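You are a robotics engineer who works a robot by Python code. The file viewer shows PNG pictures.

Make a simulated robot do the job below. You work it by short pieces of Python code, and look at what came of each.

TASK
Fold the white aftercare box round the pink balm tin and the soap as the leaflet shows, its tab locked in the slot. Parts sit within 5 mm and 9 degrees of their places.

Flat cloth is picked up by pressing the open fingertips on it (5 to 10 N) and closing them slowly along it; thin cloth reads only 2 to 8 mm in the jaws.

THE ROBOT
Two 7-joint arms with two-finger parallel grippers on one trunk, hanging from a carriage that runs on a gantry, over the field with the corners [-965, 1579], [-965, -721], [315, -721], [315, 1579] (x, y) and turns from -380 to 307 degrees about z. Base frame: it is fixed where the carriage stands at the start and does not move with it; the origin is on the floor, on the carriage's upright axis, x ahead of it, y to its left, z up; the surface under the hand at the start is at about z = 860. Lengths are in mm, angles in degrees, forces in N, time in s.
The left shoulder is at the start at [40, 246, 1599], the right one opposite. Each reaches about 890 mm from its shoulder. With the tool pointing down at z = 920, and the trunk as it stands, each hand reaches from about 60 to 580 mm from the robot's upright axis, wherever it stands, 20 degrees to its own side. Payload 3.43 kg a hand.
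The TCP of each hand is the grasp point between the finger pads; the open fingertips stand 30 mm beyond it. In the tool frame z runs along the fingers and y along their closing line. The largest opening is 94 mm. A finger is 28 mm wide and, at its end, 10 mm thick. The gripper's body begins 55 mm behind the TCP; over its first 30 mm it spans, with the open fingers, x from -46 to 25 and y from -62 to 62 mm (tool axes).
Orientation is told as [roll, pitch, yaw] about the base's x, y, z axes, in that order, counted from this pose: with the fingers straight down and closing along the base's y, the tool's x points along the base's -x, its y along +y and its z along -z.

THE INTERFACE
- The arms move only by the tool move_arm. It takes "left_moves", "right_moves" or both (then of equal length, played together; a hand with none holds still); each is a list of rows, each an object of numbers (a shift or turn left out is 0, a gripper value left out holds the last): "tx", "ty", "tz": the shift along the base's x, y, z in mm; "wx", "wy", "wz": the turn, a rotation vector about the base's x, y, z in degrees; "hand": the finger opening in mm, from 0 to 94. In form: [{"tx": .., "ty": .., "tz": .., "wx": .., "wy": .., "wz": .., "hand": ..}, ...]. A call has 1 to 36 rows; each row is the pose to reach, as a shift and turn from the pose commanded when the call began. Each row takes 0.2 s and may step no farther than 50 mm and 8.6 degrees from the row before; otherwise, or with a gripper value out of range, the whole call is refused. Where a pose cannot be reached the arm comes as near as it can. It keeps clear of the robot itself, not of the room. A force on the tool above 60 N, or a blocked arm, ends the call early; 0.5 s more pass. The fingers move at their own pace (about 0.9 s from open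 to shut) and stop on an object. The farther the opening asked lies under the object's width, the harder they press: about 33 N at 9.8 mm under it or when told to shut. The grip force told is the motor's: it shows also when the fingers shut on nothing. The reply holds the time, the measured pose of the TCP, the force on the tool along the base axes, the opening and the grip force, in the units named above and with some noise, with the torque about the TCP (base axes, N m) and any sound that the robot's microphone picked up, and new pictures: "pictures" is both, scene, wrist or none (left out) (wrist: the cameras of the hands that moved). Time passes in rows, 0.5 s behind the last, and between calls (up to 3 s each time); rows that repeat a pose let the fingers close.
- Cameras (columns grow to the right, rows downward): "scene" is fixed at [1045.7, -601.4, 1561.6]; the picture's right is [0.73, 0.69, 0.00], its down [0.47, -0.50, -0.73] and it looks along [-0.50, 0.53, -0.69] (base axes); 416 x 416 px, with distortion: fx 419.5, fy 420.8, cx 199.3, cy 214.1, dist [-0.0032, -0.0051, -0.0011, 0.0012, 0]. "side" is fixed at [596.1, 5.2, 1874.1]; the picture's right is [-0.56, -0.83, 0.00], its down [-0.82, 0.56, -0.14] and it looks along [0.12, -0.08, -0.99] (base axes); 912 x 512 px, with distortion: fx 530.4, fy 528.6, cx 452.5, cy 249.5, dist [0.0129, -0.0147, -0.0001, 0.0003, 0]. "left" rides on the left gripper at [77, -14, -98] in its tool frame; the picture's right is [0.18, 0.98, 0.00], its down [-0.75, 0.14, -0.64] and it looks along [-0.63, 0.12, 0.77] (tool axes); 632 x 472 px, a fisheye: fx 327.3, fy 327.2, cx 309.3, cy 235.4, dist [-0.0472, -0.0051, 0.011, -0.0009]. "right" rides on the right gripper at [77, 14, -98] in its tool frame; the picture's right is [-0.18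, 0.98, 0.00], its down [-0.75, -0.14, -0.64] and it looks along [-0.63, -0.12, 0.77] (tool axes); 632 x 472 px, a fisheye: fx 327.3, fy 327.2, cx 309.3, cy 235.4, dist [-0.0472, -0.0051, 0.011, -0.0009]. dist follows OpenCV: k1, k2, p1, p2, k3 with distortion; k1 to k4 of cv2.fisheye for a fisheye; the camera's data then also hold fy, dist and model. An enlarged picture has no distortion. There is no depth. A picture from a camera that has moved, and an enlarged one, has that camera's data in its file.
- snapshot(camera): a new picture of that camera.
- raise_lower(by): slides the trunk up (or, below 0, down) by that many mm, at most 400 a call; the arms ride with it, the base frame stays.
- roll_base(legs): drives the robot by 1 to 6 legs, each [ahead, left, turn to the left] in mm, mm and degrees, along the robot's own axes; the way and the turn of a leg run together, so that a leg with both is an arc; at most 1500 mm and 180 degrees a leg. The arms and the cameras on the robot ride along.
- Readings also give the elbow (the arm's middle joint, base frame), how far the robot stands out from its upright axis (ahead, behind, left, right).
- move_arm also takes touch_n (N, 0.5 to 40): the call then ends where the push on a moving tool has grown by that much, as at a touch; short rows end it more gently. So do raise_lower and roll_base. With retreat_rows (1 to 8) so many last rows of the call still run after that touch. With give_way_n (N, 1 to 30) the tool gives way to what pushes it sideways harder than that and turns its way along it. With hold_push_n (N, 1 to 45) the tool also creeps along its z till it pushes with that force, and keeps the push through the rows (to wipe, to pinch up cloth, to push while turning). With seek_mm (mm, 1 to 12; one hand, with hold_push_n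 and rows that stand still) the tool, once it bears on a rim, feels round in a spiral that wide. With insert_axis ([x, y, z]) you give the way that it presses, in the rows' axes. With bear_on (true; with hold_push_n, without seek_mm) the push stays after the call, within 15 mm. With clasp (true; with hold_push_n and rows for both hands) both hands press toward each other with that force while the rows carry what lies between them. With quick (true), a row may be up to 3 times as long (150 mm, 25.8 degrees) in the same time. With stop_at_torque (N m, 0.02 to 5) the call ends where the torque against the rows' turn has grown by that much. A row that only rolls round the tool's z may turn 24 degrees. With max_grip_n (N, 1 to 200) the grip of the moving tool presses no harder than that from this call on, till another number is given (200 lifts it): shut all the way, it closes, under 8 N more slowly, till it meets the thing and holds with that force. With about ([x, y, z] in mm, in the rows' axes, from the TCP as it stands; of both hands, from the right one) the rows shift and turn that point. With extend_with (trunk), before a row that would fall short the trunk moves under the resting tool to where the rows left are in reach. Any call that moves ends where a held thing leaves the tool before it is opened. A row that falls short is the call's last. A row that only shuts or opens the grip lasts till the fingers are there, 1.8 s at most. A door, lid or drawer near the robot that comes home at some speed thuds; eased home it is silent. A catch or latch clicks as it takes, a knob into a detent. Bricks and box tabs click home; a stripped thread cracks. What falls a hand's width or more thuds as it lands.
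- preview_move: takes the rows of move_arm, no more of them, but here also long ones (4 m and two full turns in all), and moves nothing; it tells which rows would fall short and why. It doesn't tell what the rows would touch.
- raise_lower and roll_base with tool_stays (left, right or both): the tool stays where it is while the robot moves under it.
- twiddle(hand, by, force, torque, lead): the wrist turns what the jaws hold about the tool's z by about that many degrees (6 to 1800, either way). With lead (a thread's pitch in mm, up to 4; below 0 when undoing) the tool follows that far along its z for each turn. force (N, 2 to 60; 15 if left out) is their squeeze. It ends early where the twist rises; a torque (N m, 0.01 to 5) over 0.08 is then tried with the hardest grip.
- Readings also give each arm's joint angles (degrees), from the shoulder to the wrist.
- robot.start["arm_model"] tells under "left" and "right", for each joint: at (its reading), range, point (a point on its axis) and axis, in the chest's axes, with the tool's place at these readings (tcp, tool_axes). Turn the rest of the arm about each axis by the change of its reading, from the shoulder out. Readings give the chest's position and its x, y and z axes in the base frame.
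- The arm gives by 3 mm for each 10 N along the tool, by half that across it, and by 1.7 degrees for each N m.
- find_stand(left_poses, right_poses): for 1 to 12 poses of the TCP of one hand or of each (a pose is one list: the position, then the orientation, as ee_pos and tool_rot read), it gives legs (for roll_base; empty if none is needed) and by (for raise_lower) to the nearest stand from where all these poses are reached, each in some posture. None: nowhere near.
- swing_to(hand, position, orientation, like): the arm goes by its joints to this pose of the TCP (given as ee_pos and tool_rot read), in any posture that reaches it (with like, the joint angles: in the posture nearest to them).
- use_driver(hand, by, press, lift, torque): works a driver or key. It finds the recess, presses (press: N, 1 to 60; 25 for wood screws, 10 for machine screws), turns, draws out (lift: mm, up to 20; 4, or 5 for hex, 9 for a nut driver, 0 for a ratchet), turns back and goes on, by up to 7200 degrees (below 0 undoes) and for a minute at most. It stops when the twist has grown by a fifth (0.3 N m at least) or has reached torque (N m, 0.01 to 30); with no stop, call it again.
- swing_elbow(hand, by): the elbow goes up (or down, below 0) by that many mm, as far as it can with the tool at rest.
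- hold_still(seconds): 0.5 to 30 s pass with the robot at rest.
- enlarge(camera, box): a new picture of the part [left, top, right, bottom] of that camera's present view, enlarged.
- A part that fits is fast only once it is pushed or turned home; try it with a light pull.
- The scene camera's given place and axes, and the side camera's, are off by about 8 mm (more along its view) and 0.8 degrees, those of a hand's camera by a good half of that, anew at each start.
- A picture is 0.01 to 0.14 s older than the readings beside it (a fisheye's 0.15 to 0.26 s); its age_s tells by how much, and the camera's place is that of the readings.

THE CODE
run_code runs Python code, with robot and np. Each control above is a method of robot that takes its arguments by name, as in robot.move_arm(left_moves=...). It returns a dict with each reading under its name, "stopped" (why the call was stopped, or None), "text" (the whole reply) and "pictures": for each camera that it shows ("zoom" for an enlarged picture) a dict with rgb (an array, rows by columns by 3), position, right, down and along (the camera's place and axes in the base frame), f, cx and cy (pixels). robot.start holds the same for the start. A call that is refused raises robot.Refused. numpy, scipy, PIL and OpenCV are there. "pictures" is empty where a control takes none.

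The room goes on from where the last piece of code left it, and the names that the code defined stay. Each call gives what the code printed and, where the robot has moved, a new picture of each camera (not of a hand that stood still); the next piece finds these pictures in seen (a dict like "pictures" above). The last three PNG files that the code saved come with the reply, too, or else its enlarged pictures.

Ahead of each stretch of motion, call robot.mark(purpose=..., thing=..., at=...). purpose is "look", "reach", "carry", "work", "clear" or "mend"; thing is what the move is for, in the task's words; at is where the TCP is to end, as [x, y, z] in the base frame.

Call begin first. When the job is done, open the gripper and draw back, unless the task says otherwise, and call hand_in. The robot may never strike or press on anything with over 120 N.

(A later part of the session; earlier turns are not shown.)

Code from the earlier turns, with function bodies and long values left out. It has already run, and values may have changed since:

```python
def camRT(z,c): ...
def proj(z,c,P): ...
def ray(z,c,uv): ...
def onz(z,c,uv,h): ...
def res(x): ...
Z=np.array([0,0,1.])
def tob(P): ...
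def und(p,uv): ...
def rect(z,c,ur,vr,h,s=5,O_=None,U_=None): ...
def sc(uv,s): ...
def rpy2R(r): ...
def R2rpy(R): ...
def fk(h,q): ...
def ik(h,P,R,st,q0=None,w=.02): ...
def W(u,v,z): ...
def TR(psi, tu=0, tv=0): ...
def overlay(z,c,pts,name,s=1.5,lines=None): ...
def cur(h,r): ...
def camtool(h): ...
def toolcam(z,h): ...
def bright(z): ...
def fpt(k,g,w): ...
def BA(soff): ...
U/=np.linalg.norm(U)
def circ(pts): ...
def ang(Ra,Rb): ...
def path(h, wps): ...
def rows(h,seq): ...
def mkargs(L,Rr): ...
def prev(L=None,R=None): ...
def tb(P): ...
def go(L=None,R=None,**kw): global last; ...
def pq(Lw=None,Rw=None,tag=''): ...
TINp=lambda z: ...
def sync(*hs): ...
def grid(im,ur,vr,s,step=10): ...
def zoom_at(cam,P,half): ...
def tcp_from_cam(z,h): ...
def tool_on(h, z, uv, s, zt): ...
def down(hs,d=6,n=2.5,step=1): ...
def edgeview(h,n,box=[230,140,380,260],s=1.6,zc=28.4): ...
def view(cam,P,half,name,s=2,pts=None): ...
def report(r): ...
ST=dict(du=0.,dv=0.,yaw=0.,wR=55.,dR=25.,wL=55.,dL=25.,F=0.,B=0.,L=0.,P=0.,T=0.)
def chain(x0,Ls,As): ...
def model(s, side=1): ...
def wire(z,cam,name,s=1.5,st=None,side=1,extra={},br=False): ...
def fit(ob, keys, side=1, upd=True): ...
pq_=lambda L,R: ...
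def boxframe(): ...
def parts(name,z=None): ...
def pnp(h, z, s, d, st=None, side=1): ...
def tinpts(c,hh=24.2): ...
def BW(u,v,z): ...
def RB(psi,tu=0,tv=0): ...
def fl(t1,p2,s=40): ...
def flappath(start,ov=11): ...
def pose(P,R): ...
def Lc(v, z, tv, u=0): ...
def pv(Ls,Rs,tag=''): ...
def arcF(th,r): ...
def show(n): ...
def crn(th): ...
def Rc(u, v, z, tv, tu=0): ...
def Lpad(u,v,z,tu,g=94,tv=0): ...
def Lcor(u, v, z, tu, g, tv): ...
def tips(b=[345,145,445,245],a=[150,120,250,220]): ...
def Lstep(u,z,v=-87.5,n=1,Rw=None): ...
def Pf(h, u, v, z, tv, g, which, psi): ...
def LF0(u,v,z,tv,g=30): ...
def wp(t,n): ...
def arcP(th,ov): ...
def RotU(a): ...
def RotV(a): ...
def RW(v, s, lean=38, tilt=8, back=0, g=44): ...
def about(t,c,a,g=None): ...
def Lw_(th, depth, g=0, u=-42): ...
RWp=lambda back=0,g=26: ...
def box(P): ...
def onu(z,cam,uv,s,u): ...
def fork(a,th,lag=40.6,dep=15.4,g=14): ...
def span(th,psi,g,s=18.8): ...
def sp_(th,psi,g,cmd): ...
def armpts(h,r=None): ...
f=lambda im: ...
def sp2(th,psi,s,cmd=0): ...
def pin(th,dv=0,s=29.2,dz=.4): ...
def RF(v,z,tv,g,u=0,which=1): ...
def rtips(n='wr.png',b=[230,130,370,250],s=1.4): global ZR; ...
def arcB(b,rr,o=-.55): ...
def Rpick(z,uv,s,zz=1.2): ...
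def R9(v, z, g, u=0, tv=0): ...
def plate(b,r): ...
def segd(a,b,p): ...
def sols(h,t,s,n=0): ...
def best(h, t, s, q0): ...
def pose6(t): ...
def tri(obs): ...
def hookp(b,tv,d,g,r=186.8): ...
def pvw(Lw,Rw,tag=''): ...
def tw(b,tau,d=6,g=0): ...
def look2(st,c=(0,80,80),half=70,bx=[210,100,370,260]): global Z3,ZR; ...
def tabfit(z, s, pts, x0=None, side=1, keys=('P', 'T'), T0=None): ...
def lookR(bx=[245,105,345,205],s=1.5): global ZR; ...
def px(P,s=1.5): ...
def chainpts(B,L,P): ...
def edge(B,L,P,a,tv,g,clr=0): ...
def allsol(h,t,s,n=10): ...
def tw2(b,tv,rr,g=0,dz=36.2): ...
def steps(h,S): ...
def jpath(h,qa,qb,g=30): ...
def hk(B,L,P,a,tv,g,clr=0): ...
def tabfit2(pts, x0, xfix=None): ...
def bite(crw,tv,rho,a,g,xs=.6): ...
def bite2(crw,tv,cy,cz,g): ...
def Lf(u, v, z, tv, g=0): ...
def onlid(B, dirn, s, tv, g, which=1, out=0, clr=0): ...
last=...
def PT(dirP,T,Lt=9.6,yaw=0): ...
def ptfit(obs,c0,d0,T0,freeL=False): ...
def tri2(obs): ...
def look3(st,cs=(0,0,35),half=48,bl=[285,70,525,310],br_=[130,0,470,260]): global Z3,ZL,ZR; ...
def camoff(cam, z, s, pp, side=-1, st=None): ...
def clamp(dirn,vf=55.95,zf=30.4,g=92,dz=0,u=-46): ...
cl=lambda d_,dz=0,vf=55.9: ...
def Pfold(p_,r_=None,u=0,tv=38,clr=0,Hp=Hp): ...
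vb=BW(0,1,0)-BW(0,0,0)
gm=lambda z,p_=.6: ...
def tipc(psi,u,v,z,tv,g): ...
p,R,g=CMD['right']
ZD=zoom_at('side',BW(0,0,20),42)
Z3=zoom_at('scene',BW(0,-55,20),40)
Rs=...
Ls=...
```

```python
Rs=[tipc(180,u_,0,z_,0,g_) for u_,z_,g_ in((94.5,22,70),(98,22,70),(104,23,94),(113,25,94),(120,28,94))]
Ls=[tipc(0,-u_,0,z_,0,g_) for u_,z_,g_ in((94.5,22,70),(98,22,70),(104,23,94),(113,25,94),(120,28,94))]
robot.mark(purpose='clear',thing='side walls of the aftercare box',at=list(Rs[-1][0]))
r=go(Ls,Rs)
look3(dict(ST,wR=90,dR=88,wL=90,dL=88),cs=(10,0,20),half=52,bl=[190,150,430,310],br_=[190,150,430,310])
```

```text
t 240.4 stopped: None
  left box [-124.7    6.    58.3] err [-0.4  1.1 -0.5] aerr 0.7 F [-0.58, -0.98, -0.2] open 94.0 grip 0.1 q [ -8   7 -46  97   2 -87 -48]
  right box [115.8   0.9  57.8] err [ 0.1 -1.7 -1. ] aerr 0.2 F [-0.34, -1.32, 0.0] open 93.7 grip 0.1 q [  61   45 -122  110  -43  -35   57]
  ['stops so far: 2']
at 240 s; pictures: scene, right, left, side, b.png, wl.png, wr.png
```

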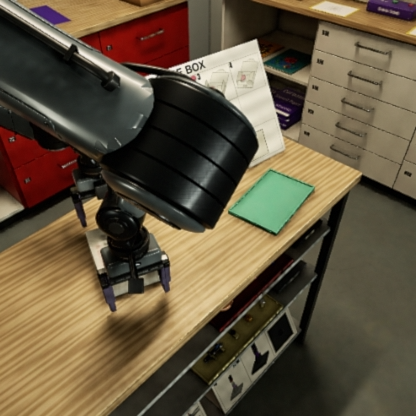

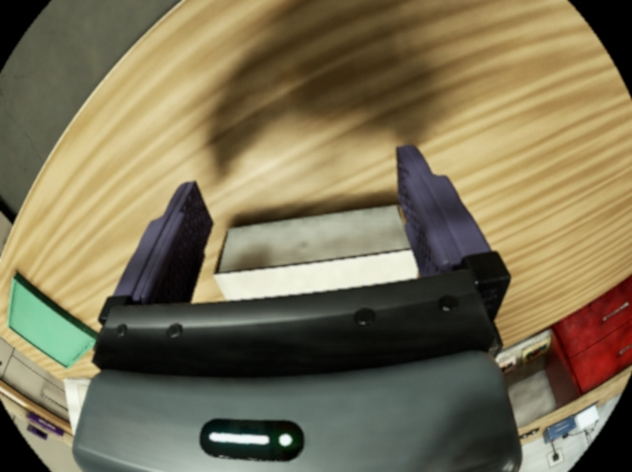

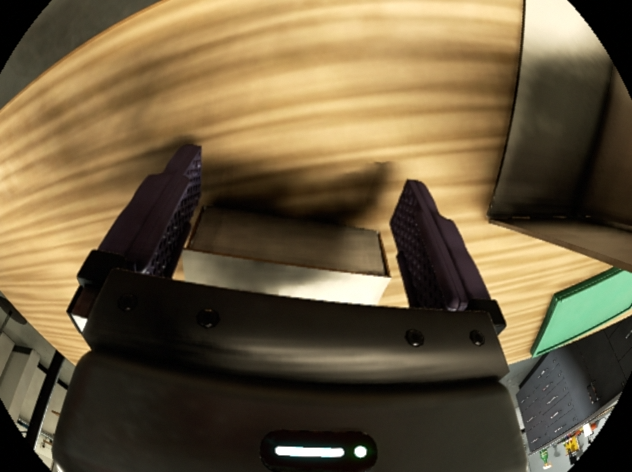

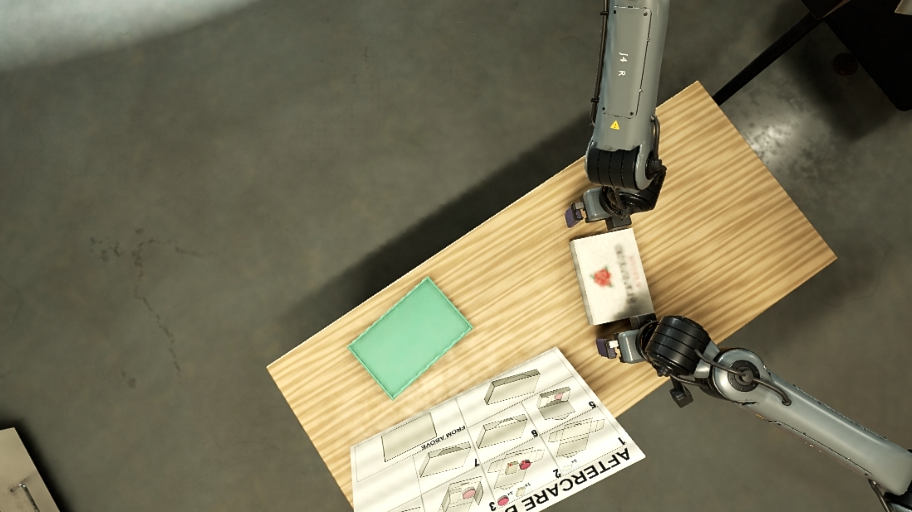

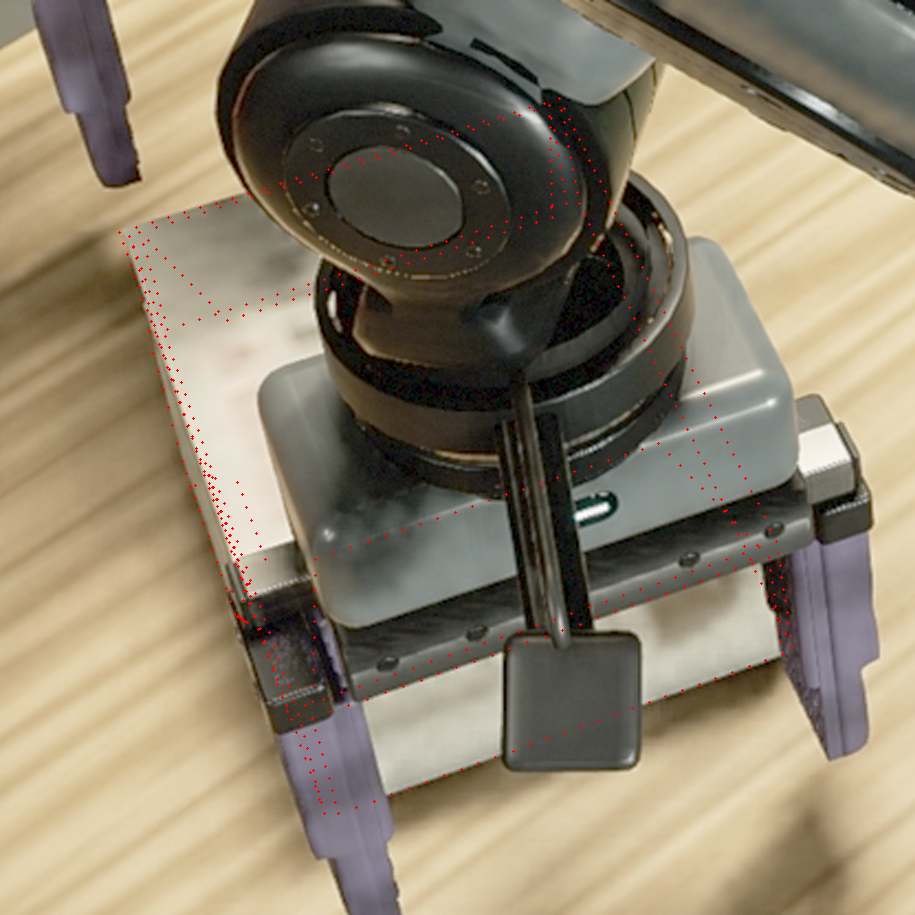

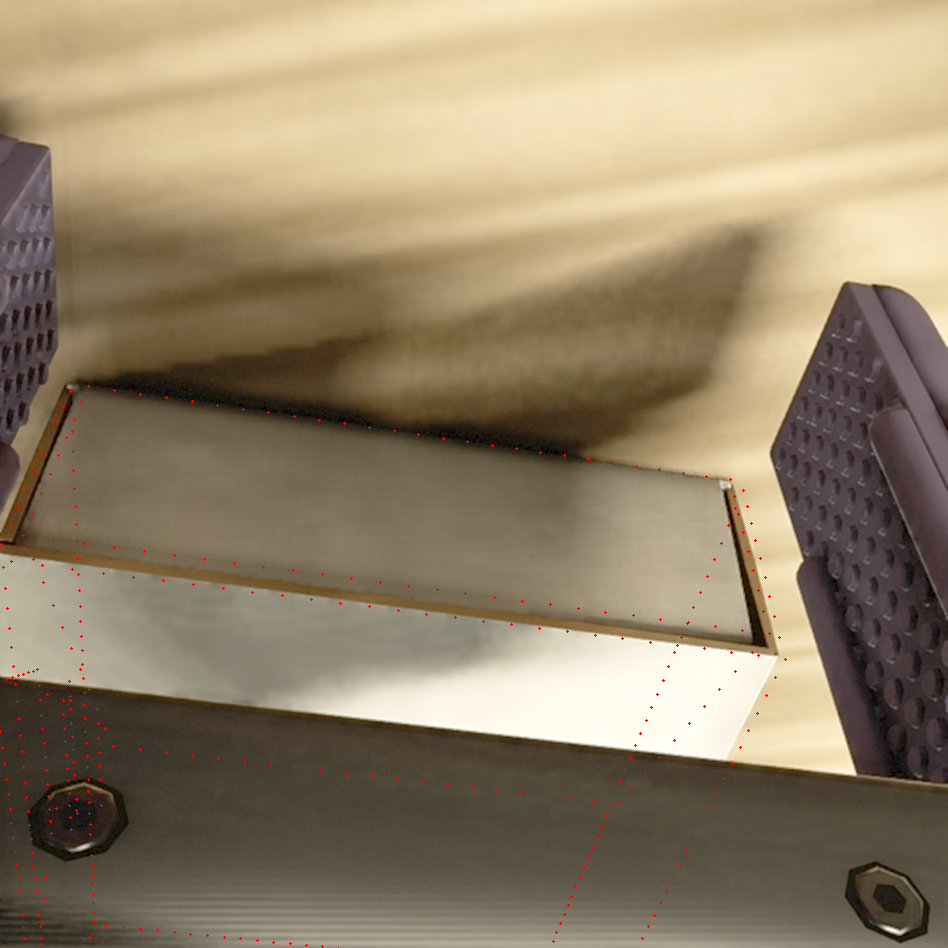

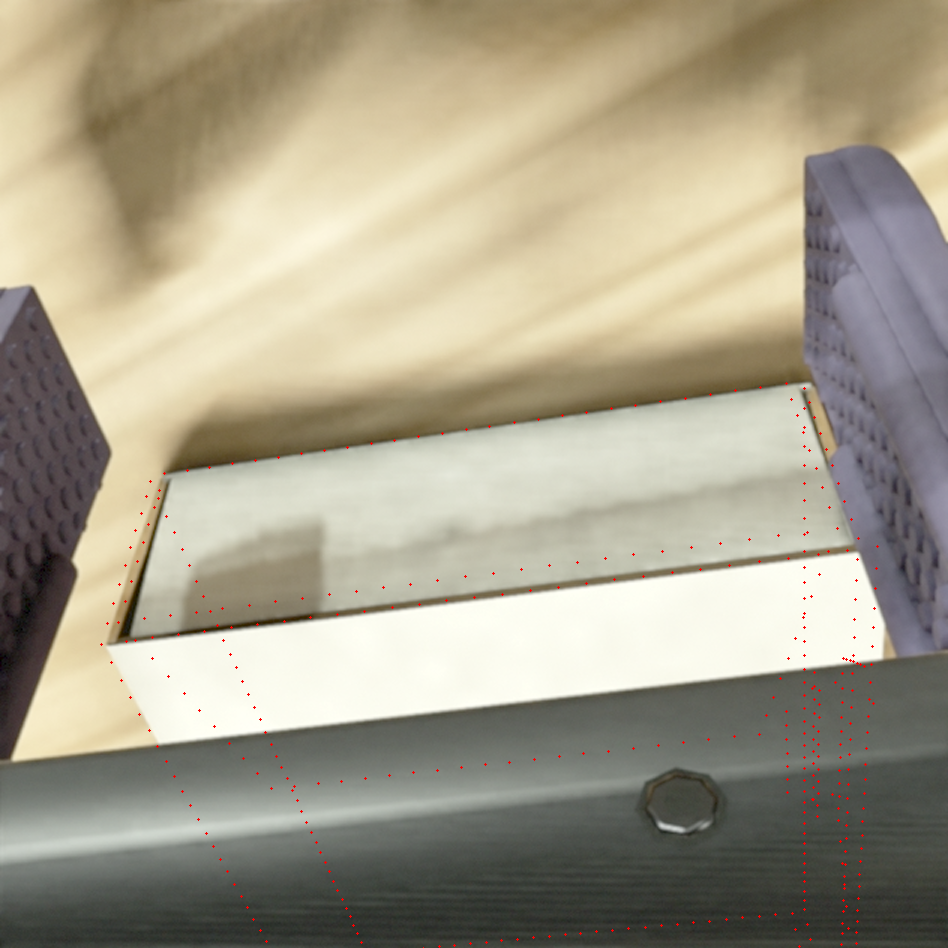

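```python
Ls=path('left',[wp(tipc(0,-122,-25,160,0,94),5)])
Rs=path('right',[wp(tipc(180,122,-10,160,0,94),5)])
steps('left',Ls); steps('right',Rs); pv(Ls,Rs)
print(box(np.array(last['right_elbow'])), box(np.array(last['left_elbow'])))
```

```text
left steps mm [27, 27, 27, 27, 27] deg max 0.0 end [-122.   -25.   190.8]
right steps mm [26, 26, 26, 26, 26] deg max 0.0 end [122.  -10.  190.8]
 | every row is in reach
[355.8   8.9 499.5] [-370.6 -255.   298. ]
at 240 s; pictures: scene, side
```

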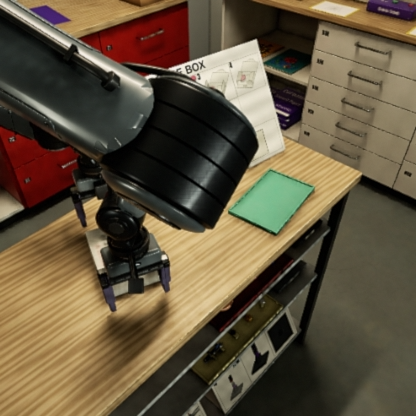

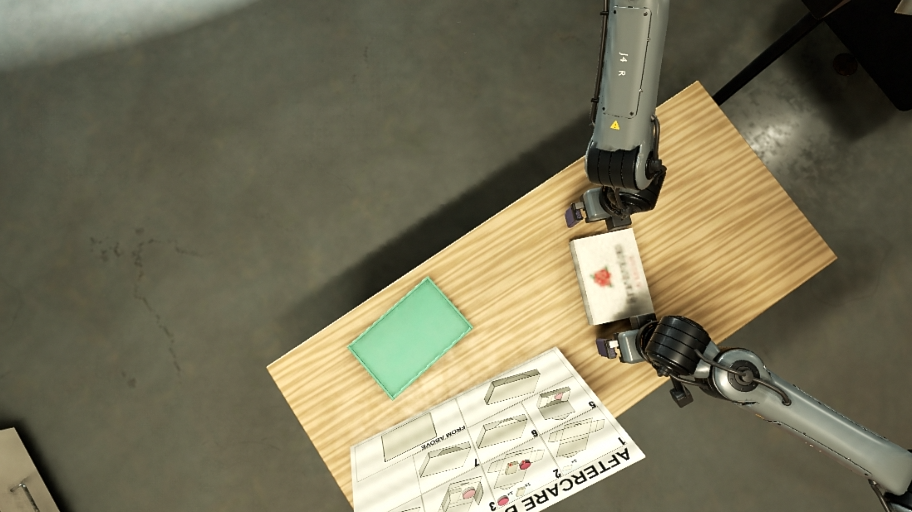

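```python
robot.mark(purpose='clear',thing='white aftercare box',at=[float(x) for x in Rs[-1][0]])
r=go(Ls,Rs)
```

```text
t 241.9 stopped: None
  left box [-128.7  -20.3  190.6] err [-2.1 -0.2 -0.2] aerr 0.7 F [-0.82, -0.64, 0.7] open 94.0 grip 0.1 q [  -7   10  -51  121    5 -108  -45]
  right box [118.5  -8.7 190.5] err [ 0.9 -1.2 -0.3] aerr 0.2 F [-0.07, 0.72, 0.1] open 93.7 grip 0.2 q [  76   54 -119  133  -64  -33   76]
  ['stops so far: 2']
at 242 s; pictures: scene, right, left, side
```

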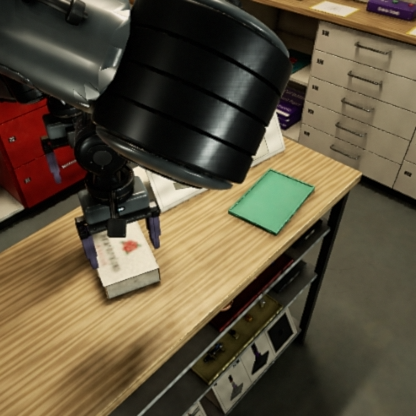

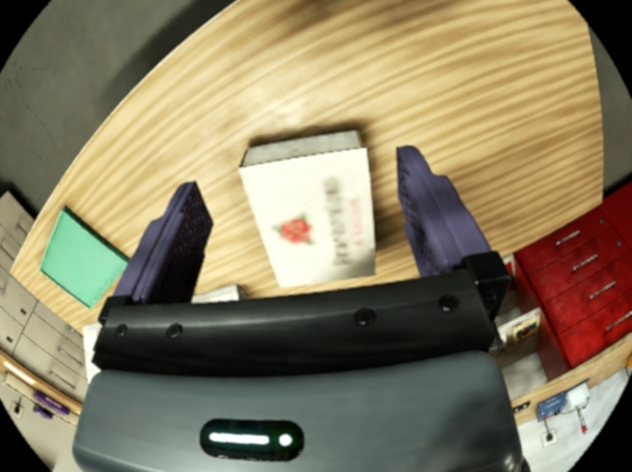

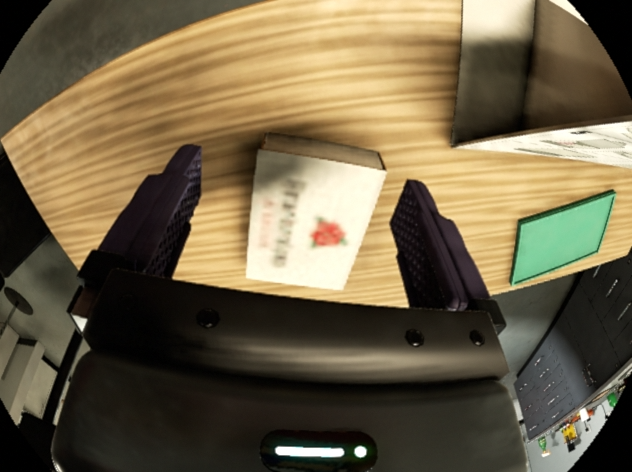

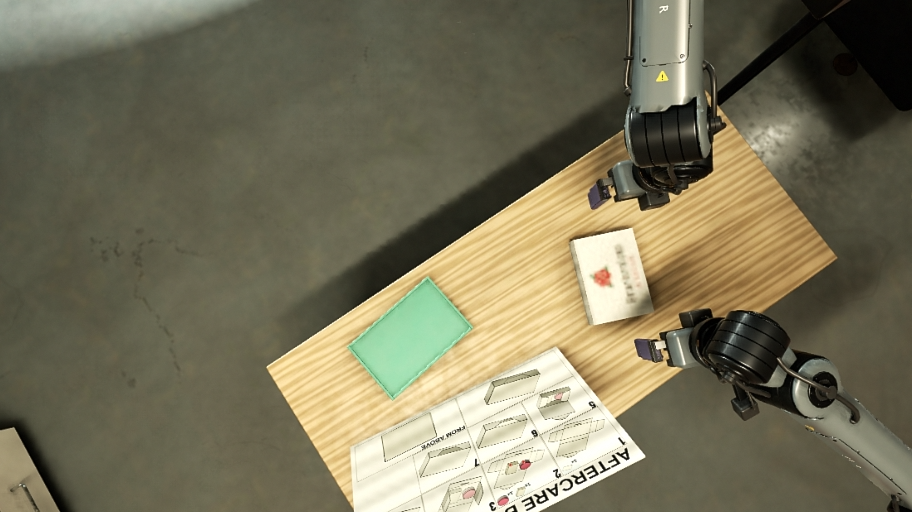

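```python
from PIL import Image
zs=[zoom_at('scene',BW(40,0,20),45),zoom_at('side',BW(0,0,20),70),zoom_at('left',BW(-60,0,20),85),zoom_at('right',BW(60,0,20),85)]
ims=[Image.fromarray(z['rgb']).resize((600,600)) for z in zs]
M=Image.new('RGB',(1200,1200))
for i,im in enumerate(ims): M.paste(im,((i%2)*600,(i//2)*600))
M.save('final.png')
```

```text
at 242 s; pictures: final.png
```

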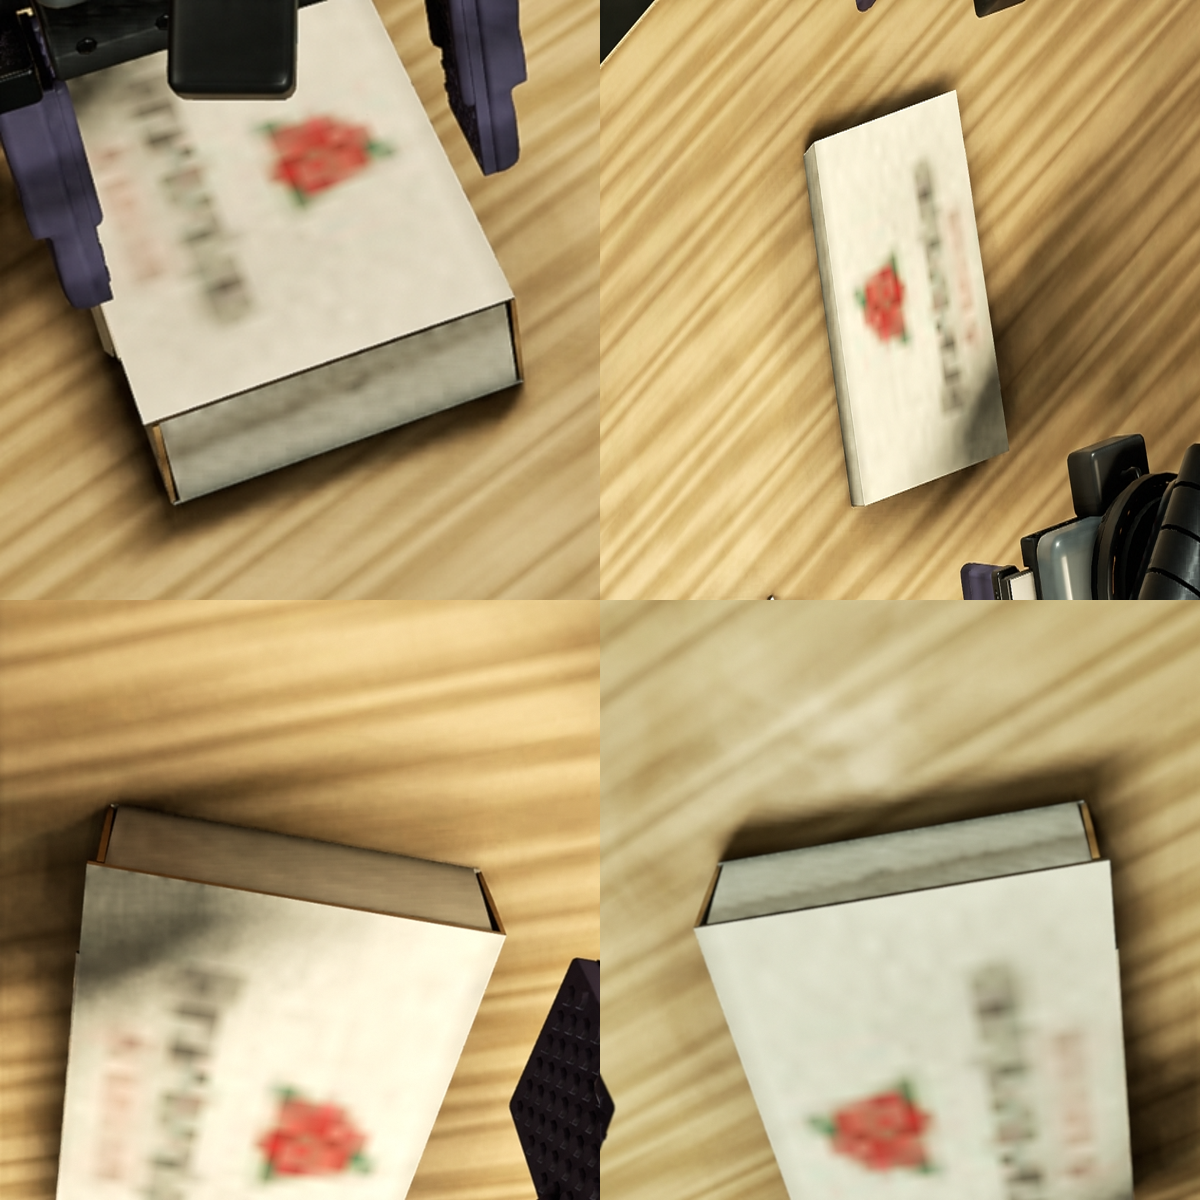

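Request:
hand_in()

```text
Handed in.
```

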